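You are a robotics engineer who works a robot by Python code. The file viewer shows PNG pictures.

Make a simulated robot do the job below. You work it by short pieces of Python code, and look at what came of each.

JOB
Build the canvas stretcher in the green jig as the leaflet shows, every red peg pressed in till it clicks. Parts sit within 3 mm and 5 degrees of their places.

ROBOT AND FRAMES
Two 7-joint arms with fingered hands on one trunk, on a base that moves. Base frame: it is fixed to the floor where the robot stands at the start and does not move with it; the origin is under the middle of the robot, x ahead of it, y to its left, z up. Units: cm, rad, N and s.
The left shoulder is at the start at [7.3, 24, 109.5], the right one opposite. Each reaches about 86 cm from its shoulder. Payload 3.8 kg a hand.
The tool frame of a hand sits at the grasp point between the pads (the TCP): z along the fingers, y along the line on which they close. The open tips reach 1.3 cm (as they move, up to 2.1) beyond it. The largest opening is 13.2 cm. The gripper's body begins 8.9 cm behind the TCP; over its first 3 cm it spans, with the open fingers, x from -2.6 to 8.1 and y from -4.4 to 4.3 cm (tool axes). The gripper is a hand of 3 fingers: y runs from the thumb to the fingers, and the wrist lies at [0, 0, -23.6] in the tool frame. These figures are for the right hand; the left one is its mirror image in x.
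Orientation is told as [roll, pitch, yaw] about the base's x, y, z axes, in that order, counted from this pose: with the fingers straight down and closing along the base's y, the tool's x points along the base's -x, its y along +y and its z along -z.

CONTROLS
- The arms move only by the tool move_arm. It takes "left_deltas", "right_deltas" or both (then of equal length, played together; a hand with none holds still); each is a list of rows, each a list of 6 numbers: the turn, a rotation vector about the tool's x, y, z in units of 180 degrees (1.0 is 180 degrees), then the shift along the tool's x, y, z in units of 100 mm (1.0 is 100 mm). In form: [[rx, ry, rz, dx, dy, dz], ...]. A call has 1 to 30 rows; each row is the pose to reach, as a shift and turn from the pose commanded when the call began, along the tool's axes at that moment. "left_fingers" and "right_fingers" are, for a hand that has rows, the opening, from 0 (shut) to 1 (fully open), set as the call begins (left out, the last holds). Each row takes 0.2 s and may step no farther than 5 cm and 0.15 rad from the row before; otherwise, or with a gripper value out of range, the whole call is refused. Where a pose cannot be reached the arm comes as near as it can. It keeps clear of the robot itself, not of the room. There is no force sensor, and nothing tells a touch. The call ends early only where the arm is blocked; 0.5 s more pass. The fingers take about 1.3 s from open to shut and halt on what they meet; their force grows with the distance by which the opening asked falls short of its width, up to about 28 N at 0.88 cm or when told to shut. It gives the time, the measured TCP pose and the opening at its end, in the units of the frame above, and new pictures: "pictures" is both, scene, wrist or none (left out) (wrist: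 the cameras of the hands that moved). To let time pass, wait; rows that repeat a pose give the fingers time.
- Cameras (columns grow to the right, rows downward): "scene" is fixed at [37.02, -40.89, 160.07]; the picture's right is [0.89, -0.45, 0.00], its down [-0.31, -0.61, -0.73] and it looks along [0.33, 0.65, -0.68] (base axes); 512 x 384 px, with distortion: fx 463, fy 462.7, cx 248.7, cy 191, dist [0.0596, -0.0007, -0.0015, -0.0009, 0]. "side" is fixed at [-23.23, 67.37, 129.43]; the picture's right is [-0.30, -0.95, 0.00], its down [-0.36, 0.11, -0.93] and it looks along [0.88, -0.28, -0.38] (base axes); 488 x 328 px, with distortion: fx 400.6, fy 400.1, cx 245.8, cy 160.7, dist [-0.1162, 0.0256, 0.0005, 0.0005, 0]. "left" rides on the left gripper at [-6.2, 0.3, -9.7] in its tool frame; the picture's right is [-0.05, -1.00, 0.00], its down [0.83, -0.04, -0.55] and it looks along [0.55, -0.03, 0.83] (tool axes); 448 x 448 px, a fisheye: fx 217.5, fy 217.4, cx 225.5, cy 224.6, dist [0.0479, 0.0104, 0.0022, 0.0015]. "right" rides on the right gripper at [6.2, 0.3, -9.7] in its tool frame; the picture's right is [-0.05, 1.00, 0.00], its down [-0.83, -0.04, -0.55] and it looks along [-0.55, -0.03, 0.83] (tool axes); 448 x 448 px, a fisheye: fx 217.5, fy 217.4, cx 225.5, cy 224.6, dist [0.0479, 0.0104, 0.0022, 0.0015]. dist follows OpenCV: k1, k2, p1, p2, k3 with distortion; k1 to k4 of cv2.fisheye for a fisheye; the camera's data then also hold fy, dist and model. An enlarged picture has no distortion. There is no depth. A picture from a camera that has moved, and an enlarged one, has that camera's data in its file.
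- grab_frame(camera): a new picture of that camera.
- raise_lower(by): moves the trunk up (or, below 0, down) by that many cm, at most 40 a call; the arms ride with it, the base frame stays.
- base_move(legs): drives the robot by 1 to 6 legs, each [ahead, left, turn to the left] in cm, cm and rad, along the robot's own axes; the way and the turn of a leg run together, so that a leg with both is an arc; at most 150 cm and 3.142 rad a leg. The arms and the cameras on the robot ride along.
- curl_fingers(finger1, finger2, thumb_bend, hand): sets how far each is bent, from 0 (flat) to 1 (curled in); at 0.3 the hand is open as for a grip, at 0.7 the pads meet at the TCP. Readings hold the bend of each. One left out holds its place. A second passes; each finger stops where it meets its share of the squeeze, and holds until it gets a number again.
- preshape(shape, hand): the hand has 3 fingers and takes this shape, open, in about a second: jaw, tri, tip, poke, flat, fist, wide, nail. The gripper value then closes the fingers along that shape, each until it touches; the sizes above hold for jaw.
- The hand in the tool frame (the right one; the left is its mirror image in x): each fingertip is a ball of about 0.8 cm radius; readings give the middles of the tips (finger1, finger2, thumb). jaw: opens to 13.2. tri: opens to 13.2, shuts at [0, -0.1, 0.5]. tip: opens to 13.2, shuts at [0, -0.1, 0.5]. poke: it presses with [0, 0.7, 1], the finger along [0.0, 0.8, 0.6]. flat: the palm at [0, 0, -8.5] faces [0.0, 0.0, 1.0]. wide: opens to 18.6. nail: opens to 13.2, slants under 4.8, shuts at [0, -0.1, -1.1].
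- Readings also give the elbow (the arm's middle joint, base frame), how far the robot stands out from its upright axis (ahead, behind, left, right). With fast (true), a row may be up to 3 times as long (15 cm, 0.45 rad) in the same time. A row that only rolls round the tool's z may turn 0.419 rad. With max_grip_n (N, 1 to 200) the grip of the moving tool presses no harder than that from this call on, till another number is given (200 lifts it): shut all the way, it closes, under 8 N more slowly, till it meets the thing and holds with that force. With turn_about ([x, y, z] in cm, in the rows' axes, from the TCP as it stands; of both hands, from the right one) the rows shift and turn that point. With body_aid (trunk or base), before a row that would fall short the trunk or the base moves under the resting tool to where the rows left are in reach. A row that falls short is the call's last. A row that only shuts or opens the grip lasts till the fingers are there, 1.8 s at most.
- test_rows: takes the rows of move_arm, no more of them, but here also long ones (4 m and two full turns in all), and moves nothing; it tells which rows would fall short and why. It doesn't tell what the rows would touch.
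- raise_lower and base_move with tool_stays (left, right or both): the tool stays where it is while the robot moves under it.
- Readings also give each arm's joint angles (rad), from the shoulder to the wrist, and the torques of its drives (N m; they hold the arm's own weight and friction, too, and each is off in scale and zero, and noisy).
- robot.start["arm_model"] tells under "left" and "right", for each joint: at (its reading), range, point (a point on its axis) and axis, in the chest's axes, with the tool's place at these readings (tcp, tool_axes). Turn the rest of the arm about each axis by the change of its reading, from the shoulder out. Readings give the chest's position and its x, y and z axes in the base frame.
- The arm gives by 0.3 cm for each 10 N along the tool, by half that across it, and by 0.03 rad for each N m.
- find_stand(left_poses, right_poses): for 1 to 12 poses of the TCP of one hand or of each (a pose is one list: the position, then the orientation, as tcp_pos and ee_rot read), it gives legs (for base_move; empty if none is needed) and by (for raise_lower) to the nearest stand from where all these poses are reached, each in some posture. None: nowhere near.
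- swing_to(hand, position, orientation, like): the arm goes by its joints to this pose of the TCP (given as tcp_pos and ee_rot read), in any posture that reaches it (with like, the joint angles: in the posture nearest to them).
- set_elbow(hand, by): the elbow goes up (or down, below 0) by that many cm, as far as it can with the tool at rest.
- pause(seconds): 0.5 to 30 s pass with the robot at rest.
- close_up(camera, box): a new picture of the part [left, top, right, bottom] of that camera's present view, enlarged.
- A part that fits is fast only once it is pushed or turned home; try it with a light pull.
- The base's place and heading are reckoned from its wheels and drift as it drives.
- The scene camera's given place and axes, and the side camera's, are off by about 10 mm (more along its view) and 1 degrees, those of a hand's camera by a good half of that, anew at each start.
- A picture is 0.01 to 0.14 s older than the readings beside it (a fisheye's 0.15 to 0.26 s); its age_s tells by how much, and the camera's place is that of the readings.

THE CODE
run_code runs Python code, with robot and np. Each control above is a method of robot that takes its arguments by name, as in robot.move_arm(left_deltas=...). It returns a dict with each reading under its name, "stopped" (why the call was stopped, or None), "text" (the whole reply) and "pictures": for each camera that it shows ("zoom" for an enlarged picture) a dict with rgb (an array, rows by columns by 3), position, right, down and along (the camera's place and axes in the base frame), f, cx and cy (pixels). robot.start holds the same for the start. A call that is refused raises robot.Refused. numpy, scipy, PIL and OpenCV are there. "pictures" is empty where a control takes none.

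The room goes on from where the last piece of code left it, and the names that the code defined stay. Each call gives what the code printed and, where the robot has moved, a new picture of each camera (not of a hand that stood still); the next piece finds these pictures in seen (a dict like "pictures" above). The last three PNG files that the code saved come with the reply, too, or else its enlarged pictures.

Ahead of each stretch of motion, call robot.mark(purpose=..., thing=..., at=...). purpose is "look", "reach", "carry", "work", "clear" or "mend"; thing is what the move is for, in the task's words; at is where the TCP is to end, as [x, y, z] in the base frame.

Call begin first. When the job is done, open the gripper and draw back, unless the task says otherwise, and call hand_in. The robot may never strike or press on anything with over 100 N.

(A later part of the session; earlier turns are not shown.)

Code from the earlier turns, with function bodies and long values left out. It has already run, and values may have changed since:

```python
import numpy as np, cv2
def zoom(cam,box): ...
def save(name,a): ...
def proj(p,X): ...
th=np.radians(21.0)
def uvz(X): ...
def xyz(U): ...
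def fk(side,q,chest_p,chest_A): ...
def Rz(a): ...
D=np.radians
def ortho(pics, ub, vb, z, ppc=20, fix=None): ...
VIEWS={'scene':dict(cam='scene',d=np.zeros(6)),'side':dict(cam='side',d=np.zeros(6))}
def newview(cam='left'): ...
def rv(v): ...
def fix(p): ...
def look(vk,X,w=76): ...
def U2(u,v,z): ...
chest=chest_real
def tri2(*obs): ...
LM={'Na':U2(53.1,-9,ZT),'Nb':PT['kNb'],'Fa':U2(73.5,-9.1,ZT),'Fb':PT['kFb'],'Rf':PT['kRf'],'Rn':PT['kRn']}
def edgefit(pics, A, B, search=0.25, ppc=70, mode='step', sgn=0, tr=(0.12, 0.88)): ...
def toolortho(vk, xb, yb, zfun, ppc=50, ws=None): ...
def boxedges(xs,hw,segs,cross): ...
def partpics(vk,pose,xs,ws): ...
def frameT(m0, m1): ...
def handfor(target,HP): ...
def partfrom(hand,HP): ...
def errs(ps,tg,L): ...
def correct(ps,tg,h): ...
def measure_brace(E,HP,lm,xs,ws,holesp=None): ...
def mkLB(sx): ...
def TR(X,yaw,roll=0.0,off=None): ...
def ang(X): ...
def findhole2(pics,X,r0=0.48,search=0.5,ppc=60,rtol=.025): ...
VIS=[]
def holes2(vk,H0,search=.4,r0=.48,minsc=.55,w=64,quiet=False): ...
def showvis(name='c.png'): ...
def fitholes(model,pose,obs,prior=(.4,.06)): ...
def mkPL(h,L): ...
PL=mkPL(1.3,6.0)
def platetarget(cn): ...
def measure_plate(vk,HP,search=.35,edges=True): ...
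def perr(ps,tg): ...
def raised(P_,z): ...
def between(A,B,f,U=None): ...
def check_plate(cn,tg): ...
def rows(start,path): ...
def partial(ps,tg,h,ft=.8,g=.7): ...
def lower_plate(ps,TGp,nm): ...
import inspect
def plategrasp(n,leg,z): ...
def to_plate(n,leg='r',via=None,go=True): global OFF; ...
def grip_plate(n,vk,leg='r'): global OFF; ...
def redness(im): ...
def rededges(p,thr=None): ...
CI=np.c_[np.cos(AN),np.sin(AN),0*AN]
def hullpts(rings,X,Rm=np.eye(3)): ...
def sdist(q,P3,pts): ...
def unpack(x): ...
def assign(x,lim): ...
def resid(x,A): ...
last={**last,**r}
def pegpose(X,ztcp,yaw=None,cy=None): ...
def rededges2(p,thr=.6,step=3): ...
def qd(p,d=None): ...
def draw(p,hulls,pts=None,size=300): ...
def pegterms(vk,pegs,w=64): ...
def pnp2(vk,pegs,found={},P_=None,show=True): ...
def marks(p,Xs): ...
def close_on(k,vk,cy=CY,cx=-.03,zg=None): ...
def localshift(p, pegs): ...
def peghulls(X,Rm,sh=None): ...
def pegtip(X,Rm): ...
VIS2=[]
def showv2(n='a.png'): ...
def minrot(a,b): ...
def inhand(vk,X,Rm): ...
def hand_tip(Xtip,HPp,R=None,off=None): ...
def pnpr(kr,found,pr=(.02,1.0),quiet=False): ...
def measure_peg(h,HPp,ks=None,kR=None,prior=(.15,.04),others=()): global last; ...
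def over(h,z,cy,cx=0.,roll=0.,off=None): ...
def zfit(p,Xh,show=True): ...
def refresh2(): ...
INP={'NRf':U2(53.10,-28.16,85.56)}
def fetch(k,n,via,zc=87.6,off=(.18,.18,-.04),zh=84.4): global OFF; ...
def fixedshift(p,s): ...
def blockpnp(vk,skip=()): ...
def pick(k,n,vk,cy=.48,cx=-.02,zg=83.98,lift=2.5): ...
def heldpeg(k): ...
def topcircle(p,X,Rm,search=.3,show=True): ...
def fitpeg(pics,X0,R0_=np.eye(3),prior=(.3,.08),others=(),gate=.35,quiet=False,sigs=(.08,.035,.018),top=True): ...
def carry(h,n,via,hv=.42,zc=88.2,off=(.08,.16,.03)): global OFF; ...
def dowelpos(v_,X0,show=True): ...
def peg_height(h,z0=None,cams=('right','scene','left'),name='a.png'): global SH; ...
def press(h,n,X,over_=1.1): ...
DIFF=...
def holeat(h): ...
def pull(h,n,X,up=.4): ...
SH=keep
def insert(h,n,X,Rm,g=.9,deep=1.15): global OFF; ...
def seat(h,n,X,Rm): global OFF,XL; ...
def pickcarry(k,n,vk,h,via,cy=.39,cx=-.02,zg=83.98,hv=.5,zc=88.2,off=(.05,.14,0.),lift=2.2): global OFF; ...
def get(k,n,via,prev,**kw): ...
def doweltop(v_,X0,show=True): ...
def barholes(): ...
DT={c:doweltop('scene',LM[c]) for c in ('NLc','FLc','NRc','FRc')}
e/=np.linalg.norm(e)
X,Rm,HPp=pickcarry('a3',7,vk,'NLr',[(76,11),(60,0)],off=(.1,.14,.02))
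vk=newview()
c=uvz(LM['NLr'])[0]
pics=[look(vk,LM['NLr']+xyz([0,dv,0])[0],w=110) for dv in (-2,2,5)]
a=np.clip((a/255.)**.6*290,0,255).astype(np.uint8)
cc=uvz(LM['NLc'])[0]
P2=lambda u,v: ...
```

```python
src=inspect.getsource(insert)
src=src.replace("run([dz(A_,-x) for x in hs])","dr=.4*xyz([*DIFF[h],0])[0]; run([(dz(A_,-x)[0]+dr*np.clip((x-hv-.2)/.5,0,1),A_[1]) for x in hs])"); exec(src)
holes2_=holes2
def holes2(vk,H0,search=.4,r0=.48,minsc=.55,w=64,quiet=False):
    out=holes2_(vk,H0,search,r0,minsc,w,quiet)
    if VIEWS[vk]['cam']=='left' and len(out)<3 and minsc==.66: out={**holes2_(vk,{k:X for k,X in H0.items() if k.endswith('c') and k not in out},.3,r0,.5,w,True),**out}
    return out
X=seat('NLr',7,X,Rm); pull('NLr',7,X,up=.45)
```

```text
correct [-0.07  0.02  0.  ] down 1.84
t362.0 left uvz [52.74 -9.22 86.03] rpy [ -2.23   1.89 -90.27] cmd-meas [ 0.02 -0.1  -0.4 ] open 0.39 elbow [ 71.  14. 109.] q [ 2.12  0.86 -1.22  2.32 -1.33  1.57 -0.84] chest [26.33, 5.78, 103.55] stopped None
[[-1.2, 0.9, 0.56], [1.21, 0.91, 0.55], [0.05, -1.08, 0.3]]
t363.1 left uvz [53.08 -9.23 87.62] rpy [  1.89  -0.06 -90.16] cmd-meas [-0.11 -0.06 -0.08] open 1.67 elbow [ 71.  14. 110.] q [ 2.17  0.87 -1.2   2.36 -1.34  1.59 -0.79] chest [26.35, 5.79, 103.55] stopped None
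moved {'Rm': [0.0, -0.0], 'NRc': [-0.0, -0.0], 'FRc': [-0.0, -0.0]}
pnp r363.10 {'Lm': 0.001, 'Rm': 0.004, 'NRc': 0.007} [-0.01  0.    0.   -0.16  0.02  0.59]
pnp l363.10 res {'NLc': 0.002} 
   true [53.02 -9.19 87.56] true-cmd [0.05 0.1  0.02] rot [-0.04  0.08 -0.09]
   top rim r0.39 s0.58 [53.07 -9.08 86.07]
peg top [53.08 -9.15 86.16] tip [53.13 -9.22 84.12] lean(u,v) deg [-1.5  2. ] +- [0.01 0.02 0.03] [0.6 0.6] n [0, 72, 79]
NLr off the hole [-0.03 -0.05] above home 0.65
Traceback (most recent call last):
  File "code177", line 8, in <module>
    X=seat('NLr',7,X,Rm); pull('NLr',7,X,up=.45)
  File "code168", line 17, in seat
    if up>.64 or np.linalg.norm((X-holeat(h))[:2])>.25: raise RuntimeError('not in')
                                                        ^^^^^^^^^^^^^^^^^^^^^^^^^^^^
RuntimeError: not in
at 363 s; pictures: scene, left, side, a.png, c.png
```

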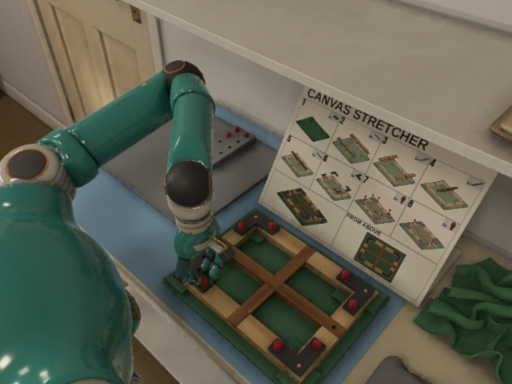

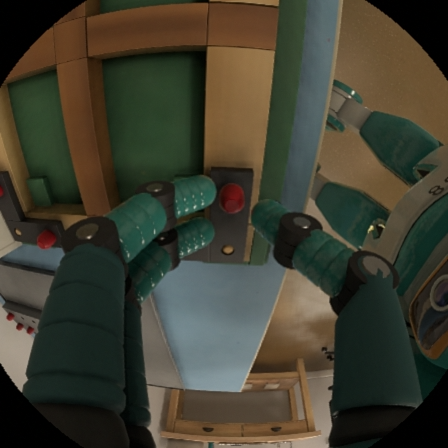

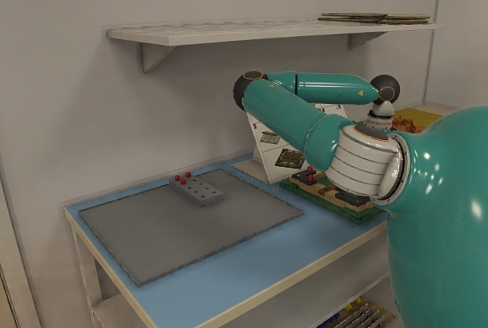

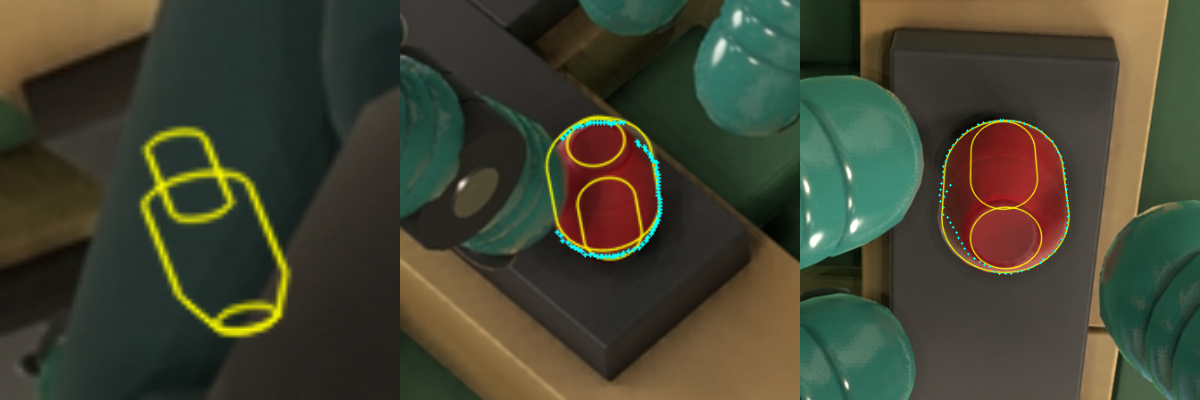

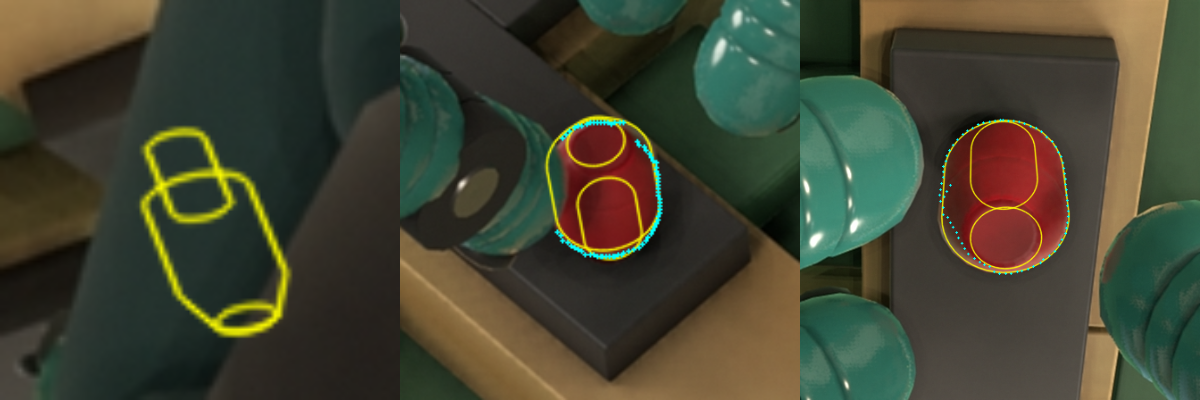

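```python
vk=newview(); p0=(LM['NLc'].copy(),Rz(np.arctan2(*(LM['NLf']-LM['NLc'])[1::-1])))
pc={'scene':[look('scene',LM['NLr'],50),look('scene',LM['NLf'],50)]}
PLv=[e for e in PL if e['A'][1]<-4 or e['B'][1]<-4]
for e in PLv:
    A=p0[0]+p0[1]@e['A'];B=p0[0]+p0[1]@e['B']; Xe,off,st_,m=edgefit(pc['scene'],A,B,.2); print(e['out'],uvz(Xe-(A+B)/2)[0].round(2),round(st_,1))
ps_=look('scene',LM['NLr']+[0,0,1.2],w=50)
for u,v in ((53.06,-9.14),(53.09,-9.10),(53.12,-9.2)): print((u,v),zfit(ps_,U2(u,v,84.08)))
showv2()
c,r_,s_=topcircle(ps_,U2(53.07,-9.13,86.05),np.eye(3),search=.2); print(uvz(c),r_,s_)
ph=look(vk,U2(53.07,-9.13,85.5),w=76); c2,r_,s_=topcircle(ph,U2(53.07,-9.13,86.05),np.eye(3),search=.2); print(uvz(c2),r_,s_,uvz(tri2(('scene',c),(vk,c2))[0])); showv2('b.png')
```

```text
[-1.  0.  0.] [0.07 0.   0.  ] 4.9
[-1.  0.  0.] [-0.13 -0.    0.  ] 1.2
[ 0. -1.  0.] [ 0.   -0.05  0.  ] 1.2
[ 0. -1.  0.] [ 0.   -0.05  0.  ] 1.3
[1. 0. 0.] [0.09 0.   0.  ] 6.6
[1. 0. 0.] [0.09 0.   0.  ] 9.6
(53.06, -9.14) (np.float64(0.53), np.float64(1.21), 189)
(53.09, -9.1) (np.float64(0.46), np.float64(1.23), 189)
(53.12, -9.2) (np.float64(0.54), np.float64(0.58), 189)
[[53.12 -9.17 86.05]] 0.3845202893402514 0.5527520775794983
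[[53.12 -9.1  86.05]] 0.38035145454021835 0.5766770243644714 [[53.12 -9.13 86.05]]
at 363 s; pictures: a.png, b.png
```

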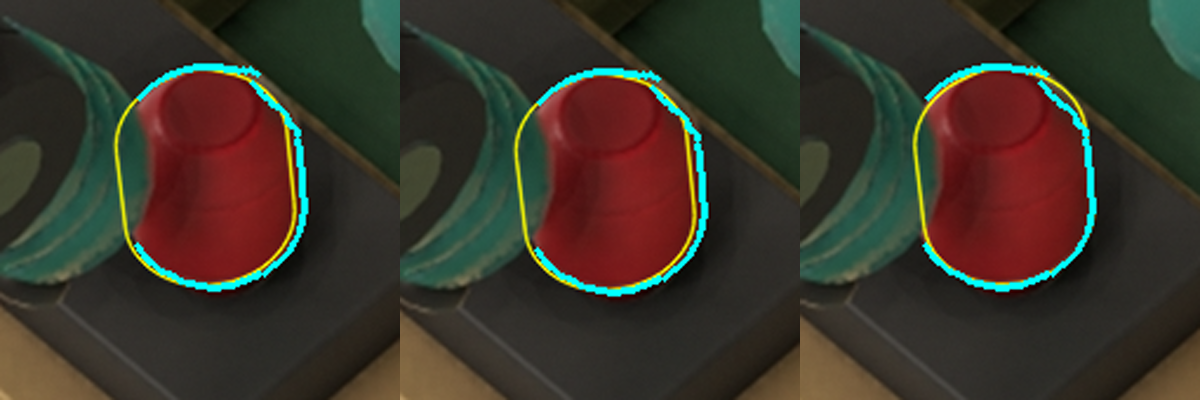

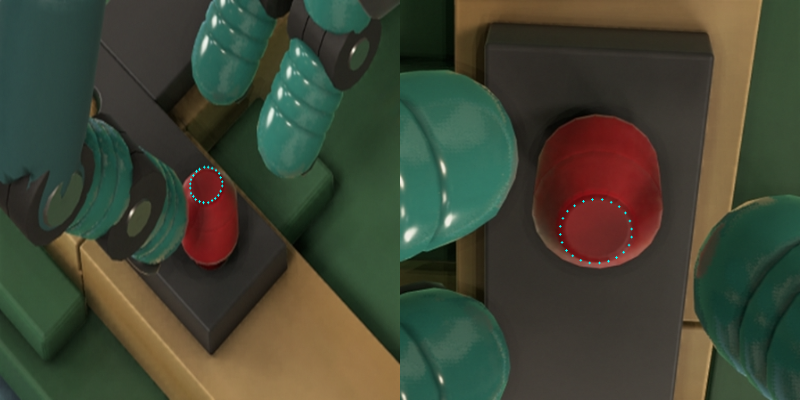

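```python
X=U2(53.12,-9.16,86.04); LM['NLr']=U2(53.16,-9.13,84.08); DIFF['NLr']=(-.06,0)
OFF=np.array([.06,.1,0.]); XL=X=press('NLr',7,X); up=X[2]-1.43-LM['NLr'][2]
if up<.15: pull('NLr',7,X,up=.45)
```

```text
shift [0.16 0.04 0.  ]
[[-1.2, 0.45, 0.48], [1.17, 0.58, 0.5], [-0.04, -0.52, 0.35]]
t366.1 left uvz [52.84 -9.16 86.23] rpy [  2.29  -0.23 -90.27] cmd-meas [ 0.14 -0.08 -0.91] open 0.0 elbow [ 71.  14. 110.] q [ 2.15  0.86 -1.23  2.38 -1.39  1.57 -0.78] chest [26.31, 5.82, 103.7] stopped None
[[-1.23, 0.05, 0.34], [1.2, 0.11, 0.29], [0.0, 0.49, -0.2]] [5.92, 1.08, -0.46, 0.03, -0.81, -0.31, 0.01]
t368.1 left uvz [52.82 -9.19 86.98] rpy [  2.06  -0.06 -90.21] cmd-meas [ 0.01 -0.04  0.08] open 1.74 elbow [ 71.  14. 110.] q [ 2.16  0.86 -1.22  2.37 -1.36  1.58 -0.78] chest [26.36, 5.85, 103.59] stopped None
moved {'Rm': [0.0, 0.0], 'NRc': [0.0, -0.0], 'FRc': [0.0, 0.0]}
pnp r368.10 {'Lm': 0.001, 'Rm': 0.002, 'NRc': 0.003} [-0.01  0.    0.   -0.01  0.09  0.58]
pnp l368.10 res {'FLc': 0.006, 'NLc': 0.008} 
   true [52.94 -9.06 87.01] true-cmd [ 0.11  0.17 -0.05] rot [-0.02  0.1  -0.24]
   top rim r0.39 s0.57 [53.21 -9.03 85.52]
peg top [53.19 -8.99 85.41] tip [53.15 -9.06 83.92] lean(u,v) deg [1.7 2.6] +- [0.01 0.02 0.03] [0.7 0.7] n [0, 83, 59]
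NLr off the hole [0.06 0.14] above home -0.10
t370.7 left uvz [52.75 -9.16 85.54] rpy [  2.06  -0.11 -90.21] cmd-meas [ 0.06  0.04 -0.17] open 0.81 elbow [ 71.  14. 110.] q [ 2.13  0.85 -1.24  2.39 -1.42  1.57 -0.77] chest [26.35, 5.85, 103.6] stopped None
[[-1.15, 1.42, 0.67], [1.24, 0.88, 0.29], [0.0, -1.24, 0.39]]
t371.6 left uvz [52.88 -9.   85.85] rpy [  2.01  -0.06 -90.21] cmd-meas [-0.07 -0.13 -0.03] open 0.62 elbow [ 71.  14. 110.] q [ 2.13  0.86 -1.23  2.38 -1.4   1.57 -0.78] chest [26.35, 5.84, 103.59] stopped None
hand rose 0.31
at 372 s; pictures: scene, left, side, a.png, b.png
```

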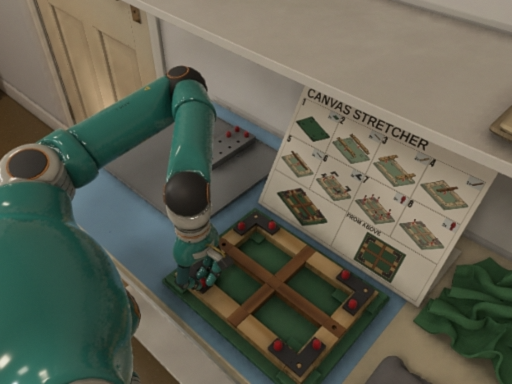

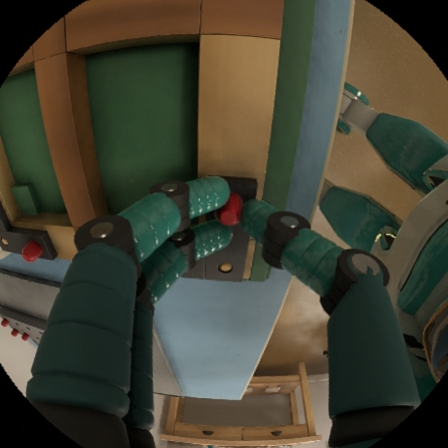

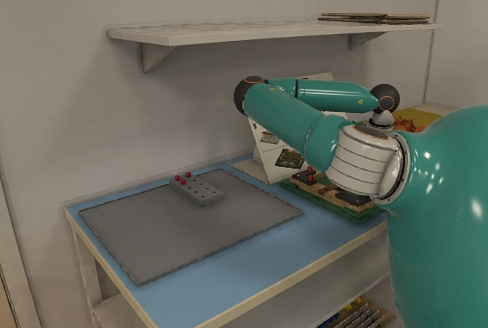

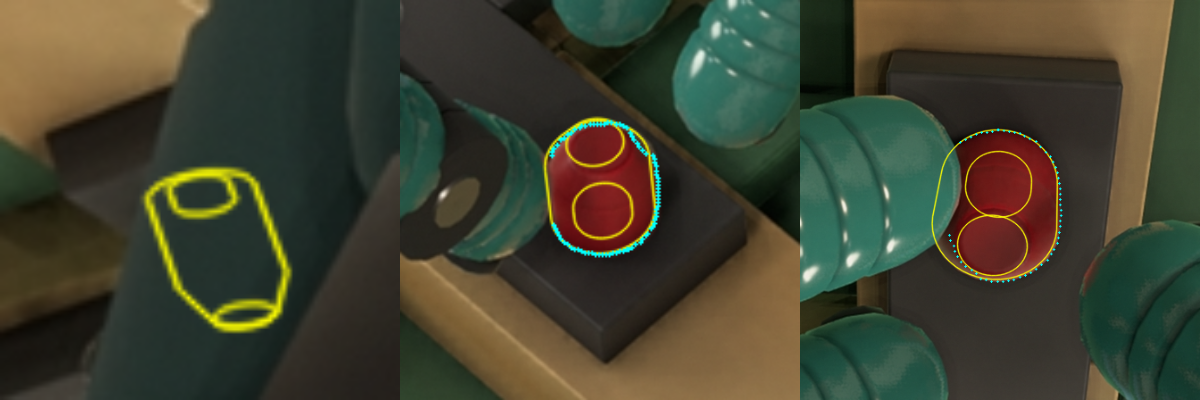

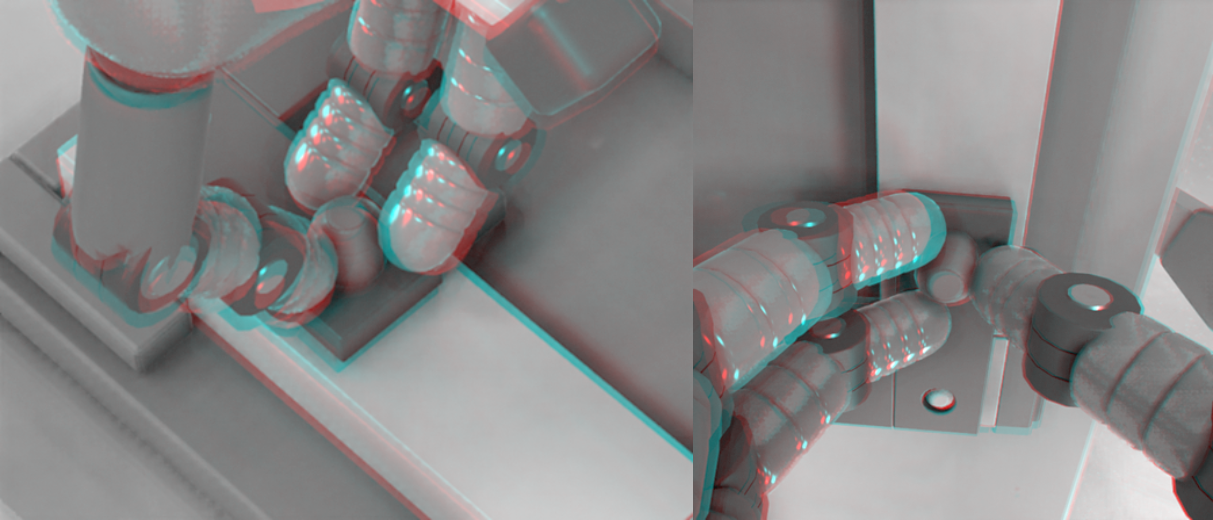

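```python
vk=get('b3',8,[(62,0),(79,13)],'NLr',off=(.14,.16,-.1))
DT={c:doweltop('scene',LM[c]) for c in ('NLc','FLc','NRc','FRc')}; VIS2.clear(); print(DT); BH=barholes()
a=zoom('side',[110,25,230,130]); save('b.png',cv2.resize(a['rgb'],(a['rgb'].shape[1]*2,a['rgb'].shape[0]*2)))
pp,TT,Ps,As=fk('left',last['left_joint angles'],*chest()); print(uvz(Ps).round(1))
```

```text
cub min dist 11.2 at row 2/18 elbow [ 71.  16. 111.] end elbow [ 64.  37. 108.] q [ 1.77  1.59 -1.23  1.4  -1.43  1.51 -2.53]
every row is in reach
left 18
t377.2 left uvz [91.32 22.26 84.55] rpy [  2.52  -0.23 -90.21] cmd-meas [-0.14 -0.13 -0.06] open 1.59 elbow [ 64.  37. 108.] q [ 1.8   1.59 -1.25  1.4  -1.42  1.51 -2.54] chest [26.46, 5.69, 103.42] stopped None
moved {'NLf': [0.04, -0.1], 'Lm': [-0.01, 0.0], 'Rm': [-0.0, 0.0], 'NRc': [0.01, 0.0], 'FRc': [-0.0, 0.0], 'NLc': [0.05, -0.07]}
pnp r377.20 {'Lm': 0.001, 'Rm': 0.002, 'NRc': 0.002} [-0.01  0.    0.   -0.    0.09  0.57]
peg top [53.12 -9.15 85.49] tip [53.12 -9.14 84.  ] lean(u,v) deg [ 0.1 -0.5] +- [0.05 0.15 0.22] [1.  0.8] n [0, 103]
NLr off the hole [-0.01 -0.02] above home -0.02
pnp l377.20 {'a4': (183, 0.013), 'b3': (193, 0.01)} 
   true [91.4  22.2  84.56] true-cmd [0.22 0.07 0.07] rot [-0.25  0.11 -0.13] +- [0.   0.01 0.01]
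peg in tool [0.09 0.2  0.54]
{'NLc': array([53.07, -4.46]), 'FLc': array([73.45, -4.45]), 'NRc': array([ 53.08, -32.88]), 'FRc': array([ 73.52, -32.89])}
NLf bar [57.76 -4.45] top part [57.85 -4.43] diff [-0.09 -0.03] L 20.38
Lm bar [63.26 -4.45] top part [63.25 -4.47] diff [0.01 0.02] L 20.38
FLr bar [68.76 -4.45] top part [68.66 -4.53] diff [0.1  0.08] L 20.38
NRr bar [ 57.8  -32.89] top part [ 57.87 -32.85] diff [-0.07 -0.03] L 20.44
Rm bar [ 63.3  -32.89] top part [ 63.34 -32.9 ] diff [-0.04  0.02] L 20.44
FRf bar [ 68.8  -32.89] top part [ 68.84 -32.9 ] diff [-0.04  0.01] L 20.44
[[ 34.6  11.5 102.4]
 [ 39.5  16.2 103.5]
 [ 46.2  22.9 105.1]
 [ 64.1  36.6 108.6]
 [ 73.6  33.6 108.8]
 [ 90.3  22.2 108.3]
 [ 90.5  22.1 102.8]]
at 377 s; pictures: scene, left, side, c.png, b.png
```

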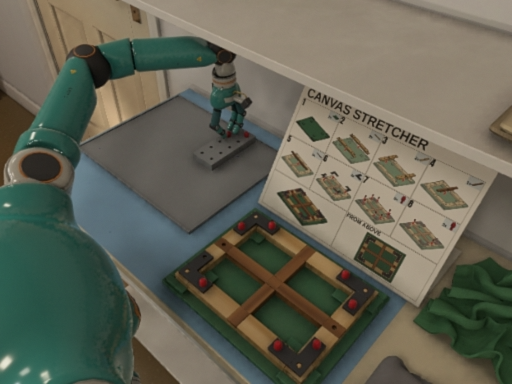

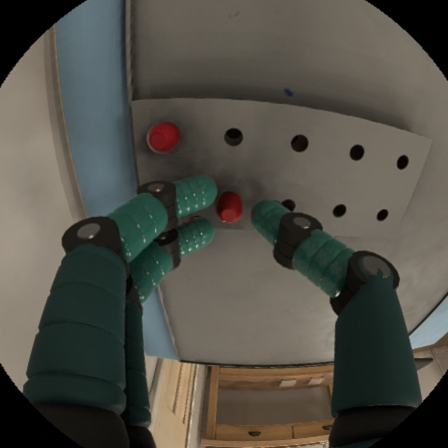

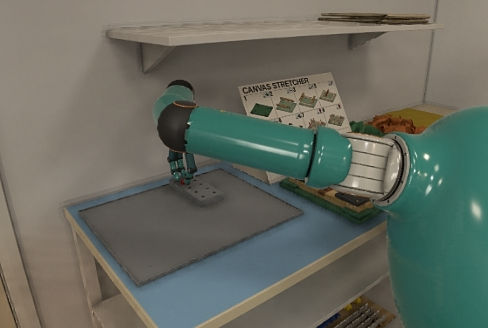

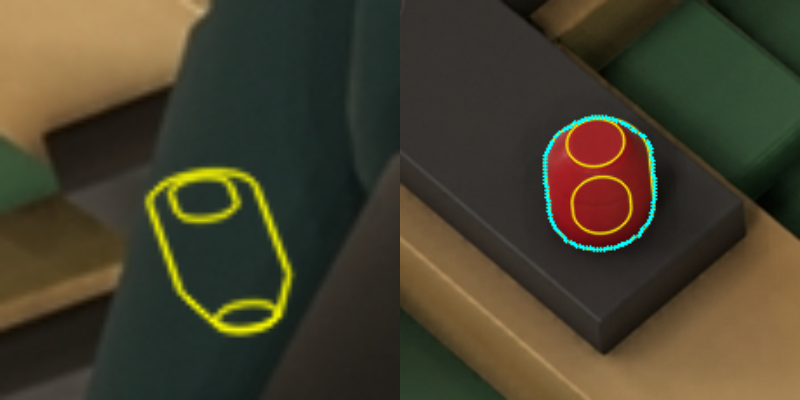

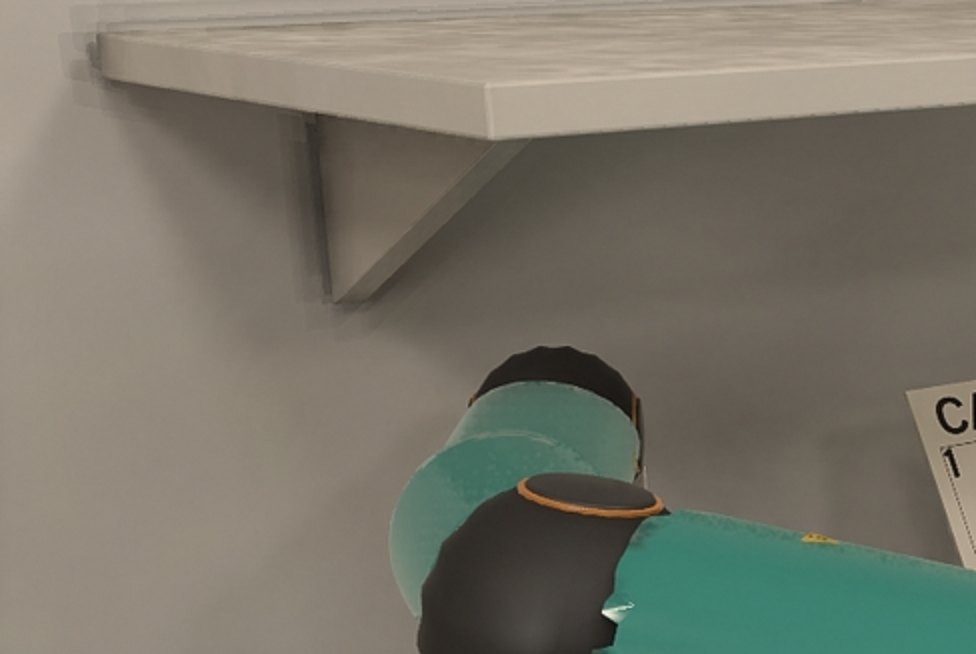

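```python
DIFF['NLf']=(-.09,-.03); LM['NLr']=np.r_[INP['NLr'][:2],84.08]
X,Rm,HPp=pickcarry('b3',8,vk,'NLf',[(84,17,86.9),(64,3)],off=(.09,.17,.08),cy=.36,lift=2.0)
```

```text
shift [-0.14  0.11 -0.58]
   cub min dist 10.8 at row 10/19 elbow [ 64.  37. 111.] end elbow [ 71.  21. 110.] q [ 2.11  1.1  -1.19  2.4  -1.32  1.59 -0.99]
every row is in reach
left 19 [57.38 -4.61 87.39]
t379.8 left uvz [91.03 22.3  84.15] rpy [  2.41  -0.17 -90.16] cmd-meas [ 0.04 -0.08 -0.24] open 0.36 elbow [ 64.  37. 108.] q [ 1.78  1.6  -1.25  1.41 -1.42  1.49 -2.54] chest [26.43, 5.67, 103.43] stopped None
[[-1.21, 0.86, 0.47], [1.23, 0.9, 0.49], [-0.02, -1.09, 0.38]]
t383.8 left uvz [57.24 -4.53 87.35] rpy [  1.55   0.8  -90.04] cmd-meas [ 0.14 -0.07  0.04] open 0.32 elbow [ 71.  21. 110.] q [ 2.1   1.1  -1.19  2.41 -1.33  1.59 -0.98] chest [26.42, 5.76, 103.46] stopped None
[[-1.21, 0.86, 0.47], [1.23, 0.9, 0.49], [-0.02, -1.09, 0.38]]
pnp l383.80 res {'Lm': 0.007, 'NLc': 0.005, 'FLc': 0.004} 
   true [57.31 -4.46 87.23] true-cmd [-0.06  0.15 -0.16] rot [-0.11 -0.04 -0.03]
pnp r383.80 {'Lm': 0.0, 'Rm': 0.007, 'NRc': 0.002, 'FRc': 0.004} [-0.01  0.    0.    0.    0.07  0.51]
   top rim r0.37 s0.58 [57.5  -4.44 87.22]
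peg top [57.51 -4.48 87.27] tip [57.75 -4.47 84.4 ] lean(u,v) deg [-4.8 -0.3] +- [0.02 0.03 0.05] [0.5 0.7] n [0, 44, 44]
tip-hole [-0.06 -0.03  0.32] above home 1.79 in hand [-0.02  0.19 -0.04] [-0.05  0.37  2.84]
at 384 s; pictures: scene, left, side, a.png
```

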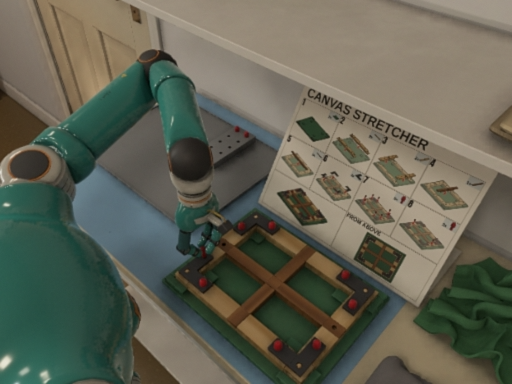

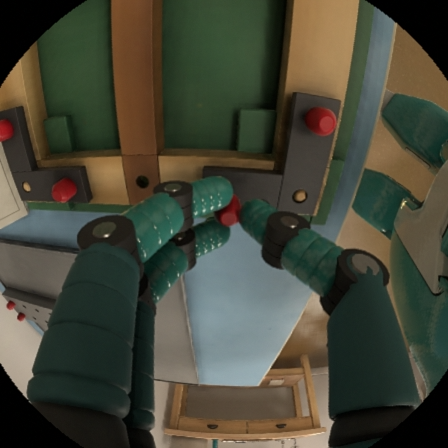

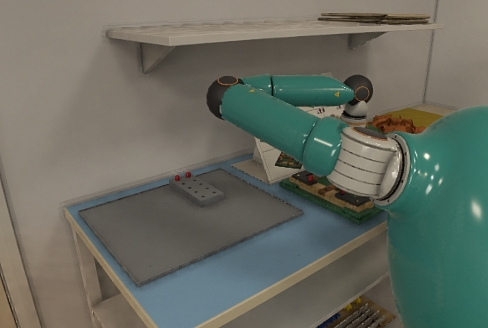

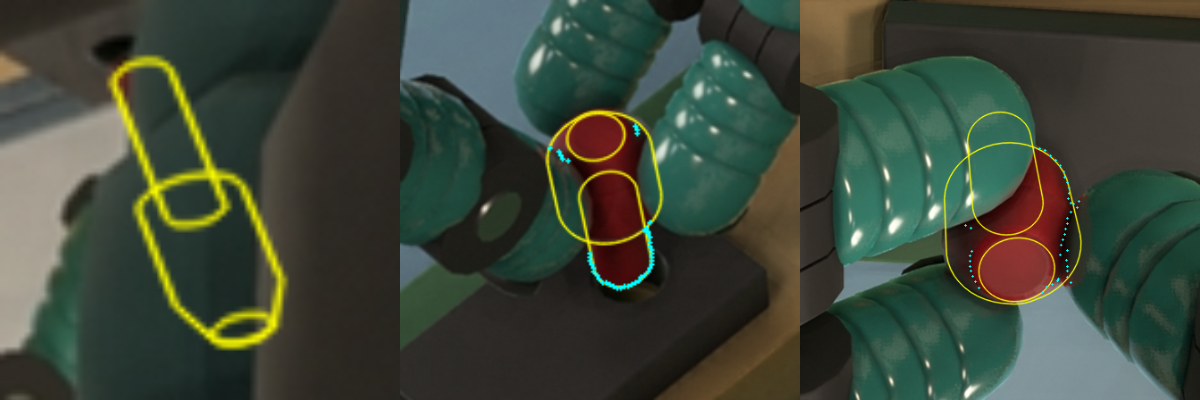

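```python
X=seat('NLf',8,X,Rm); pull('NLf',8,X,up=.45)
```

```text
correct [0.06 0.03 0.  ] down 1.83
t385.5 left uvz [57.51 -4.71 85.97] rpy [ -2.29   0.52 -90.21] cmd-meas [ 0.08  0.13 -0.39] open 0.3 elbow [ 71.  23. 109.] q [ 2.04  1.11 -1.19  2.37 -1.33  1.56 -1.05] chest [26.39, 5.75, 103.47] stopped None
[[-1.31, 0.52, 0.39], [1.14, 0.55, 0.42], [0.0, -0.72, 0.34]]
t386.6 left uvz [57.95 -4.55 87.73] rpy [  1.89  -0.11 -90.21] cmd-meas [-0.12 -0.04 -0.19] open 1.89 elbow [ 71.  22. 110.] q [ 2.09  1.11 -1.17  2.4  -1.34  1.6  -1.  ] chest [26.43, 5.76, 103.46] stopped None
moved {'Lm': [0.05, 0.0], 'Rm': [-0.01, 0.0], 'NRc': [0.0, 0.0], 'FRc': [-0.0, -0.0], 'NLc': [-0.01, -0.03], 'FLc': [0.15, 0.04]}
pnp r386.60 {'Lm': 0.001, 'Rm': 0.001, 'NRc': 0.002} [-0.01  0.    0.   -0.01  0.08  0.58]
pnp l386.60 res {'NLc': 0.003, 'FLc': 0.001} 
   true [57.94 -4.53 87.56] true-cmd [0.11 0.06 0.03] rot [-0.08  0.06 -0.13]
   top rim r0.39 s0.58 [58.11 -4.41 86.07]
peg top [58.09 -4.42 86.05] tip [57.96 -4.47 84.02] lean(u,v) deg [3.7 1.4] +- [0.01 0.02 0.02] [0.7 0.6] n [15, 67, 75]
NLf off the hole [0.28 0.02] above home 0.55
Traceback (most recent call last):
  File "code182", line 1, in <module>
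    X=seat('NLf',8,X,Rm); pull('NLf',8,X,up=.45)
  File "code168", line 17, in seat
    if up>.64 or np.linalg.norm((X-holeat(h))[:2])>.25: raise RuntimeError('not in')
                                                        ^^^^^^^^^^^^^^^^^^^^^^^^^^^^
RuntimeError: not in
at 387 s; pictures: scene, left, side, a.png, c.png
```

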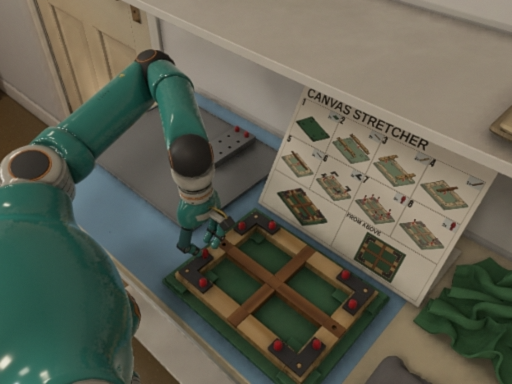

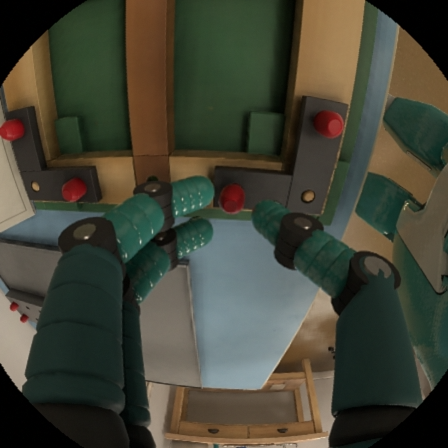

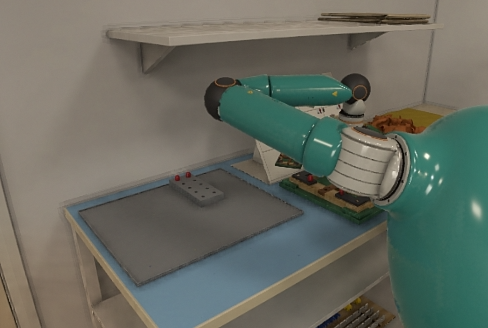

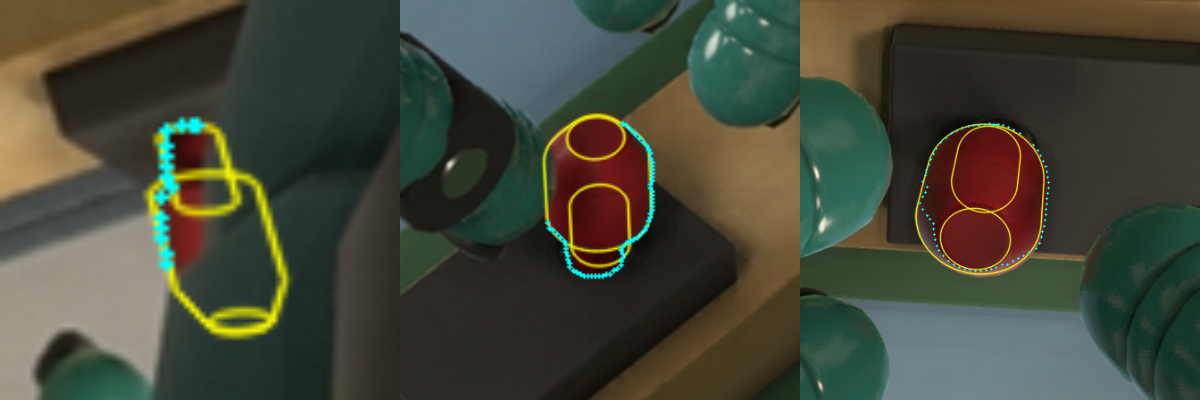

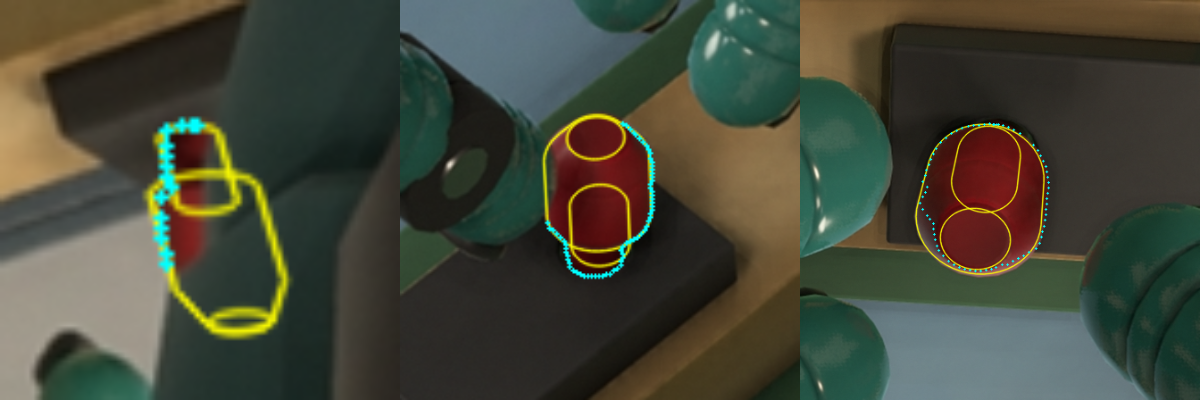

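```python
vk=newview(); X0=U2(58.09,-4.42,86.1)
ps_=look('scene',X0-[0,0,.8],w=50); ph=look(vk,X0-[0,0,.6],w=76); Rl=rv(Rz(th)@[0,D(5),0])
c,r_,s_=topcircle(ps_,X0,Rl,search=.2); print(uvz(c),r_,s_)
c2,r_,s_=topcircle(ph,X0,Rl,search=.2); Xt,e_=tri2(('scene',c),(vk,c2)); print(uvz(c2),r_,s_,uvz(Xt),e_); VIS2.clear()
keep=SH; SH=dict(L=.7,r=.38,ch=.01); kr=newview('right')
X,Rm=fitpeg([look(kr,X0-[0,0,.7],w=76),ps_,ph],Xt,Rl,prior=(.1,.1),others=list(INP.values())); SH=keep; print('tip',uvz(pegtip(X,Rm)))
im=np.clip((ps_['rgb']/255.)**.55*290,0,255).astype(np.uint8); q=fix(ps_); u=proj(q,LM['NLf']+[0,0,.5])[0].astype(int); big=cv2.resize(im[u[1]-66:u[1]+67,u[0]-66:u[0]+67],(399,399),interpolation=cv2.INTER_CUBIC)
for x in proj(q,LM['NLf']+CI[::2]*.46): cv2.circle(big,tuple(((x-u+66.5)*3).astype(int)),1,(0,255,255),-1)
VIS2.append(cv2.resize(big,(400,400))); showv2()
print({c:doweltop('scene',LM[c]) for c in ('NLc','FLc')}); VIS2.clear()
```

```text
[[58.11 -4.49 86.1 ]] 0.4116058103118152 0.5791416764259338
[[58.1  -4.43 86.1 ]] 0.3843897669200227 0.5810591578483582 [[58.1  -4.47 86.11]] 0.024988715320520605
   top rim r0.38 s0.58 [58.1  -4.44 86.11]
peg top [58.1  -4.44 86.1 ] tip [57.89 -4.51 84.01] lean(u,v) deg [5.7 1.9] +- [0.01 0.02 0.02] [0.7 0.6] n [14, 81, 78]
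tip [[57.81 -4.54 83.24]]
{'NLc': array([53.06, -4.45]), 'FLc': array([73.52, -4.47])}
at 387 s; pictures: a.png
```

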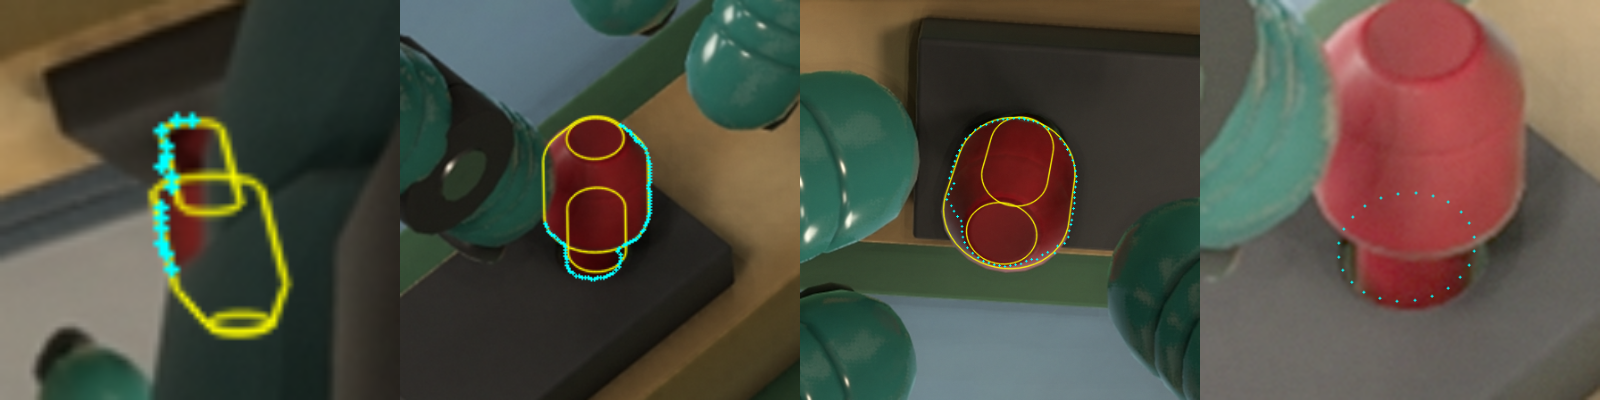

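```python
src=inspect.getsource(press).replace("over_=1.1","over_=1.15,bu=-.15").replace("xyz([-.15,0,0])","xyz([bu,0,0])"); exec(src)
LM['NLf']=U2(57.87,-4.48,84.08); DIFF['NLf']=(-.08,.02)
OFF=np.array([.08,.08,0.]); XL=X=press('NLf',8,X,bu=-.3); up=X[2]-1.43-LM['NLf'][2]
if up<.15: pull('NLf',8,X,up=.45)
```

```text
shift [0.1  0.08 0.  ]
[[-1.21, 0.56, 0.5], [1.24, 0.66, 0.53], [-0.01, -0.72, 0.41]]
t389.2 left uvz [57.63 -4.46 86.32] rpy [  2.35  -0.34 -90.16] cmd-meas [ 0.   -0.05 -1.05] open 0.0 elbow [ 71.  22. 109.] q [ 2.06  1.1  -1.18  2.42 -1.38  1.59 -0.98] chest [26.39, 5.76, 103.44] stopped None
[[-1.22, 0.04, 0.23], [1.18, 0.11, 0.18], [-0.01, 0.38, -0.13]] [4.26, 1.11, -0.67, 0.55, -0.43, -0.11, 0.03]
t391.2 left uvz [57.72 -4.62 87.12] rpy [  1.83  -0.23 -90.16] cmd-meas [-0.21  0.07 -0.06] open 1.63 elbow [ 71.  22. 110.] q [ 2.08  1.11 -1.18  2.41 -1.35  1.59 -0.99] chest [26.41, 5.81, 103.73] stopped None
moved {'Lm': [0.0, 0.0], 'Rm': [-0.0, 0.0], 'NRc': [-0.01, 0.0], 'FRc': [0.0, -0.0], 'NLc': [-0.02, 0.03]}
pnp r391.20 {'Lm': 0.001, 'Rm': 0.002, 'NRc': 0.003} [-0.01  0.    0.   -0.02  0.03  0.57]
pnp l391.20 res {'NLc': 0.002, 'FLc': 0.0} 
   true [57.72 -4.48 87.1 ] true-cmd [0.21 0.07 0.04] rot [-0.14  0.1  -0.11]
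   top rim r0.40 s0.58 [57.95 -4.44 85.52]
peg top [57.94 -4.45 85.55] tip [57.88 -4.44 84.06] lean(u,v) deg [ 2.3 -0.3] +- [0.01 0.02 0.02] [0.7 0.6] n [15, 65, 75]
NLf off the hole [0.1  0.02] above home 0.04
t393.3 left uvz [57.44 -4.67 85.44] rpy [  1.66  -0.23 -90.16] cmd-meas [ 0.06  0.13 -0.07] open 0.49 elbow [ 71.  22. 109.] q [ 2.04  1.1  -1.2   2.43 -1.41  1.57 -0.98] chest [26.4, 5.8, 103.73] stopped None
[[-1.2, 0.78, 0.45], [1.16, 1.05, 0.53], [0.01, -1.03, 0.41]]
t394.0 left uvz [57.47 -4.71 85.78] rpy [  1.89   0.   -90.04] cmd-meas [0.03 0.17 0.04] open 0.34 elbow [ 71.  22. 109.] q [ 2.05  1.1  -1.2   2.43 -1.4   1.58 -0.98] chest [26.42, 5.81, 103.73] stopped None
hand rose 0.34
at 395 s; pictures: scene, left, side, a.png, b.png
```

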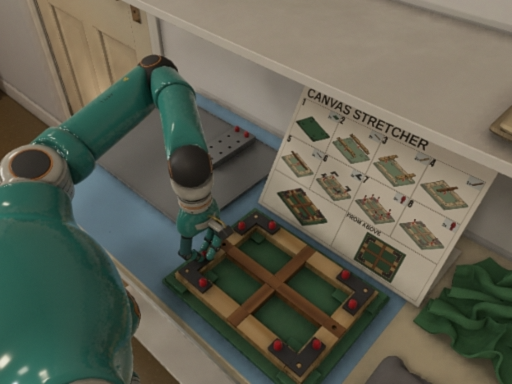

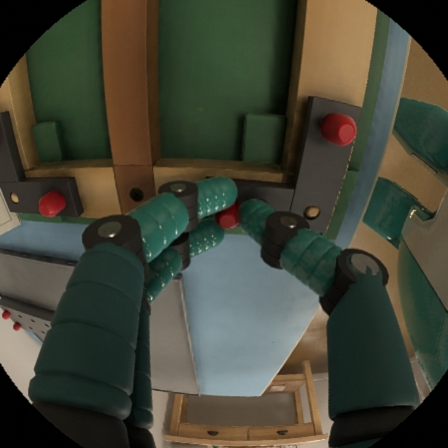

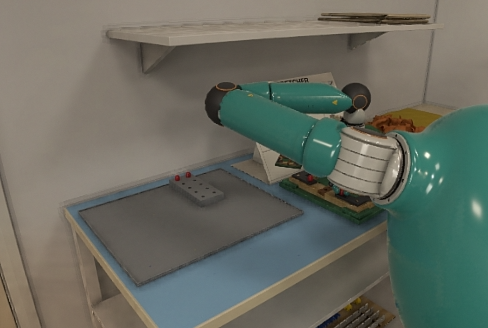

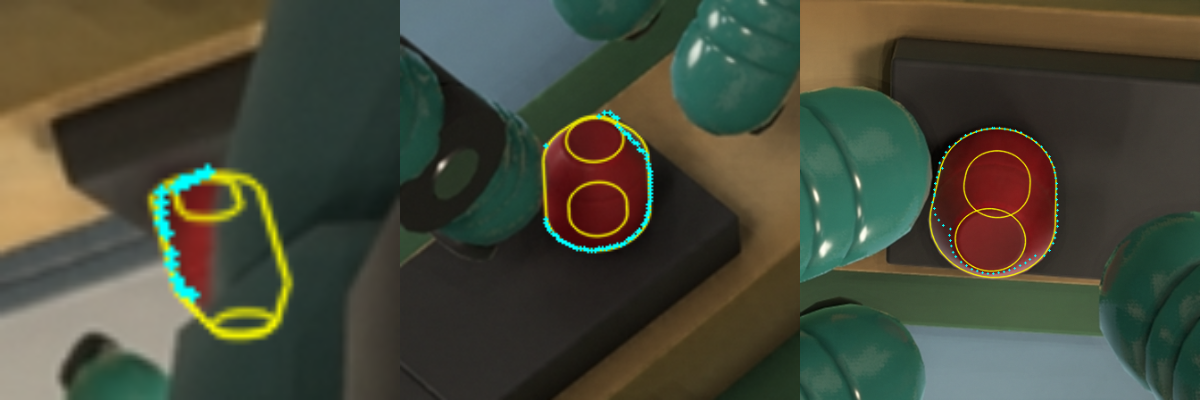

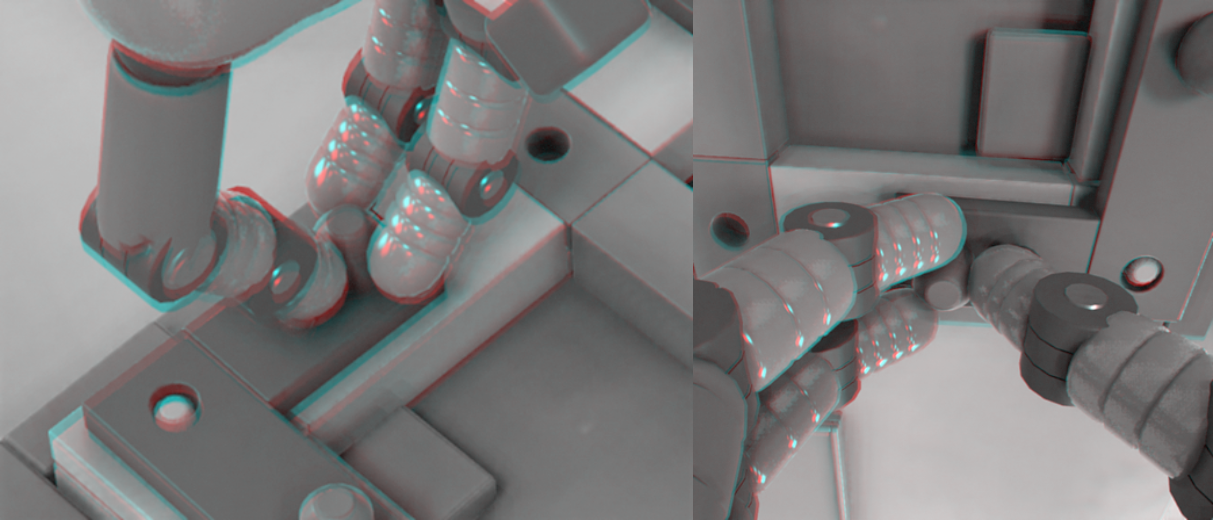

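```python
src=inspect.getsource(fetch).replace("zh=84.4)","zh=84.4,za=86.3)").replace("raised(Gp,86.3)","raised(Gp,za)"); exec(src)
vk=get('a4',9,[(64,1),(82,12)],'NLf',off=(.2,.13,-.04),za=86.1)
DT={c:doweltop('scene',LM[c]) for c in ('NLc','FLc','NRc','FRc')}; VIS2.clear(); print(DT); BH=barholes()
a=zoom('side',[110,25,230,130]); save('b.png',cv2.resize(a['rgb'],(a['rgb'].shape[1]*2,a['rgb'].shape[0]*2)))
```

```text
cub min dist 11.2 at row 6/17 elbow [ 65.  35. 110.] end elbow [ 67.  33. 107.] q [ 1.83  1.43 -1.24  1.23 -1.47  1.54 -2.55]
every row is in reach
left 17
t399.5 left uvz [94.56 18.44 84.41] rpy [  2.29  -0.17 -90.1 ] cmd-meas [-0.14  0.13  0.02] open 1.74 elbow [ 67.  33. 107.] q [ 1.81  1.43 -1.2   1.22 -1.49  1.56 -2.56] chest [26.5, 5.83, 103.52] stopped None
moved {'Lm': [0.0, -0.0], 'Rm': [-0.0, 0.0], 'NRc': [0.0, 0.01], 'FRc': [-0.0, 0.0], 'NLc': [-0.06, 0.02], 'FLc': [0.0, 0.01]}
pnp r399.50 {'Lm': 0.001, 'Rm': 0.002, 'NRc': 0.002, 'FRc': 0.004} [-0.01  0.    0.   -0.04  0.01  0.58]
peg top [57.85 -4.39 85.57] tip [57.85 -4.39 84.08] lean(u,v) deg [0.1 0. ] +- [0.02 0.04 0.03] [1.1 0.9] n [13, 78]
NLf off the hole [0.01 0.08] above home 0.06
pnp l399.50 {'a4': (203, 0.005), 'b4': (172, 0.007)} 
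   true [94.6  18.59 84.34] true-cmd [ 0.18  0.02 -0.08] rot [-0.14  0.17 -0.17] +- [0.   0.01 0.01]
peg in tool [0.11 0.3  0.32]
{'NLc': array([53.07, -4.44]), 'FLc': array([73.52, -4.46]), 'NRc': array([ 53.07, -32.86]), 'FRc': array([ 73.52, -32.89])}
NLf bar [57.79 -4.45] top part [57.87 -4.48] diff [-0.08  0.03] L 20.45
Lm bar [63.29 -4.45] top part [63.31 -4.47] diff [-0.01  0.02] L 20.45
FLr bar [68.79 -4.46] top part [68.66 -4.53] diff [0.14 0.07] L 20.45
NRr bar [ 57.79 -32.87] top part [ 57.87 -32.85] diff [-0.08 -0.01] L 20.45
Rm bar [ 63.29 -32.88] top part [ 63.33 -32.9 ] diff [-0.04  0.03] L 20.45
FRf bar [ 68.79 -32.89] top part [ 68.84 -32.9 ] diff [-0.05  0.01] L 20.45
at 400 s; pictures: scene, left, side, c.png, b.png
```

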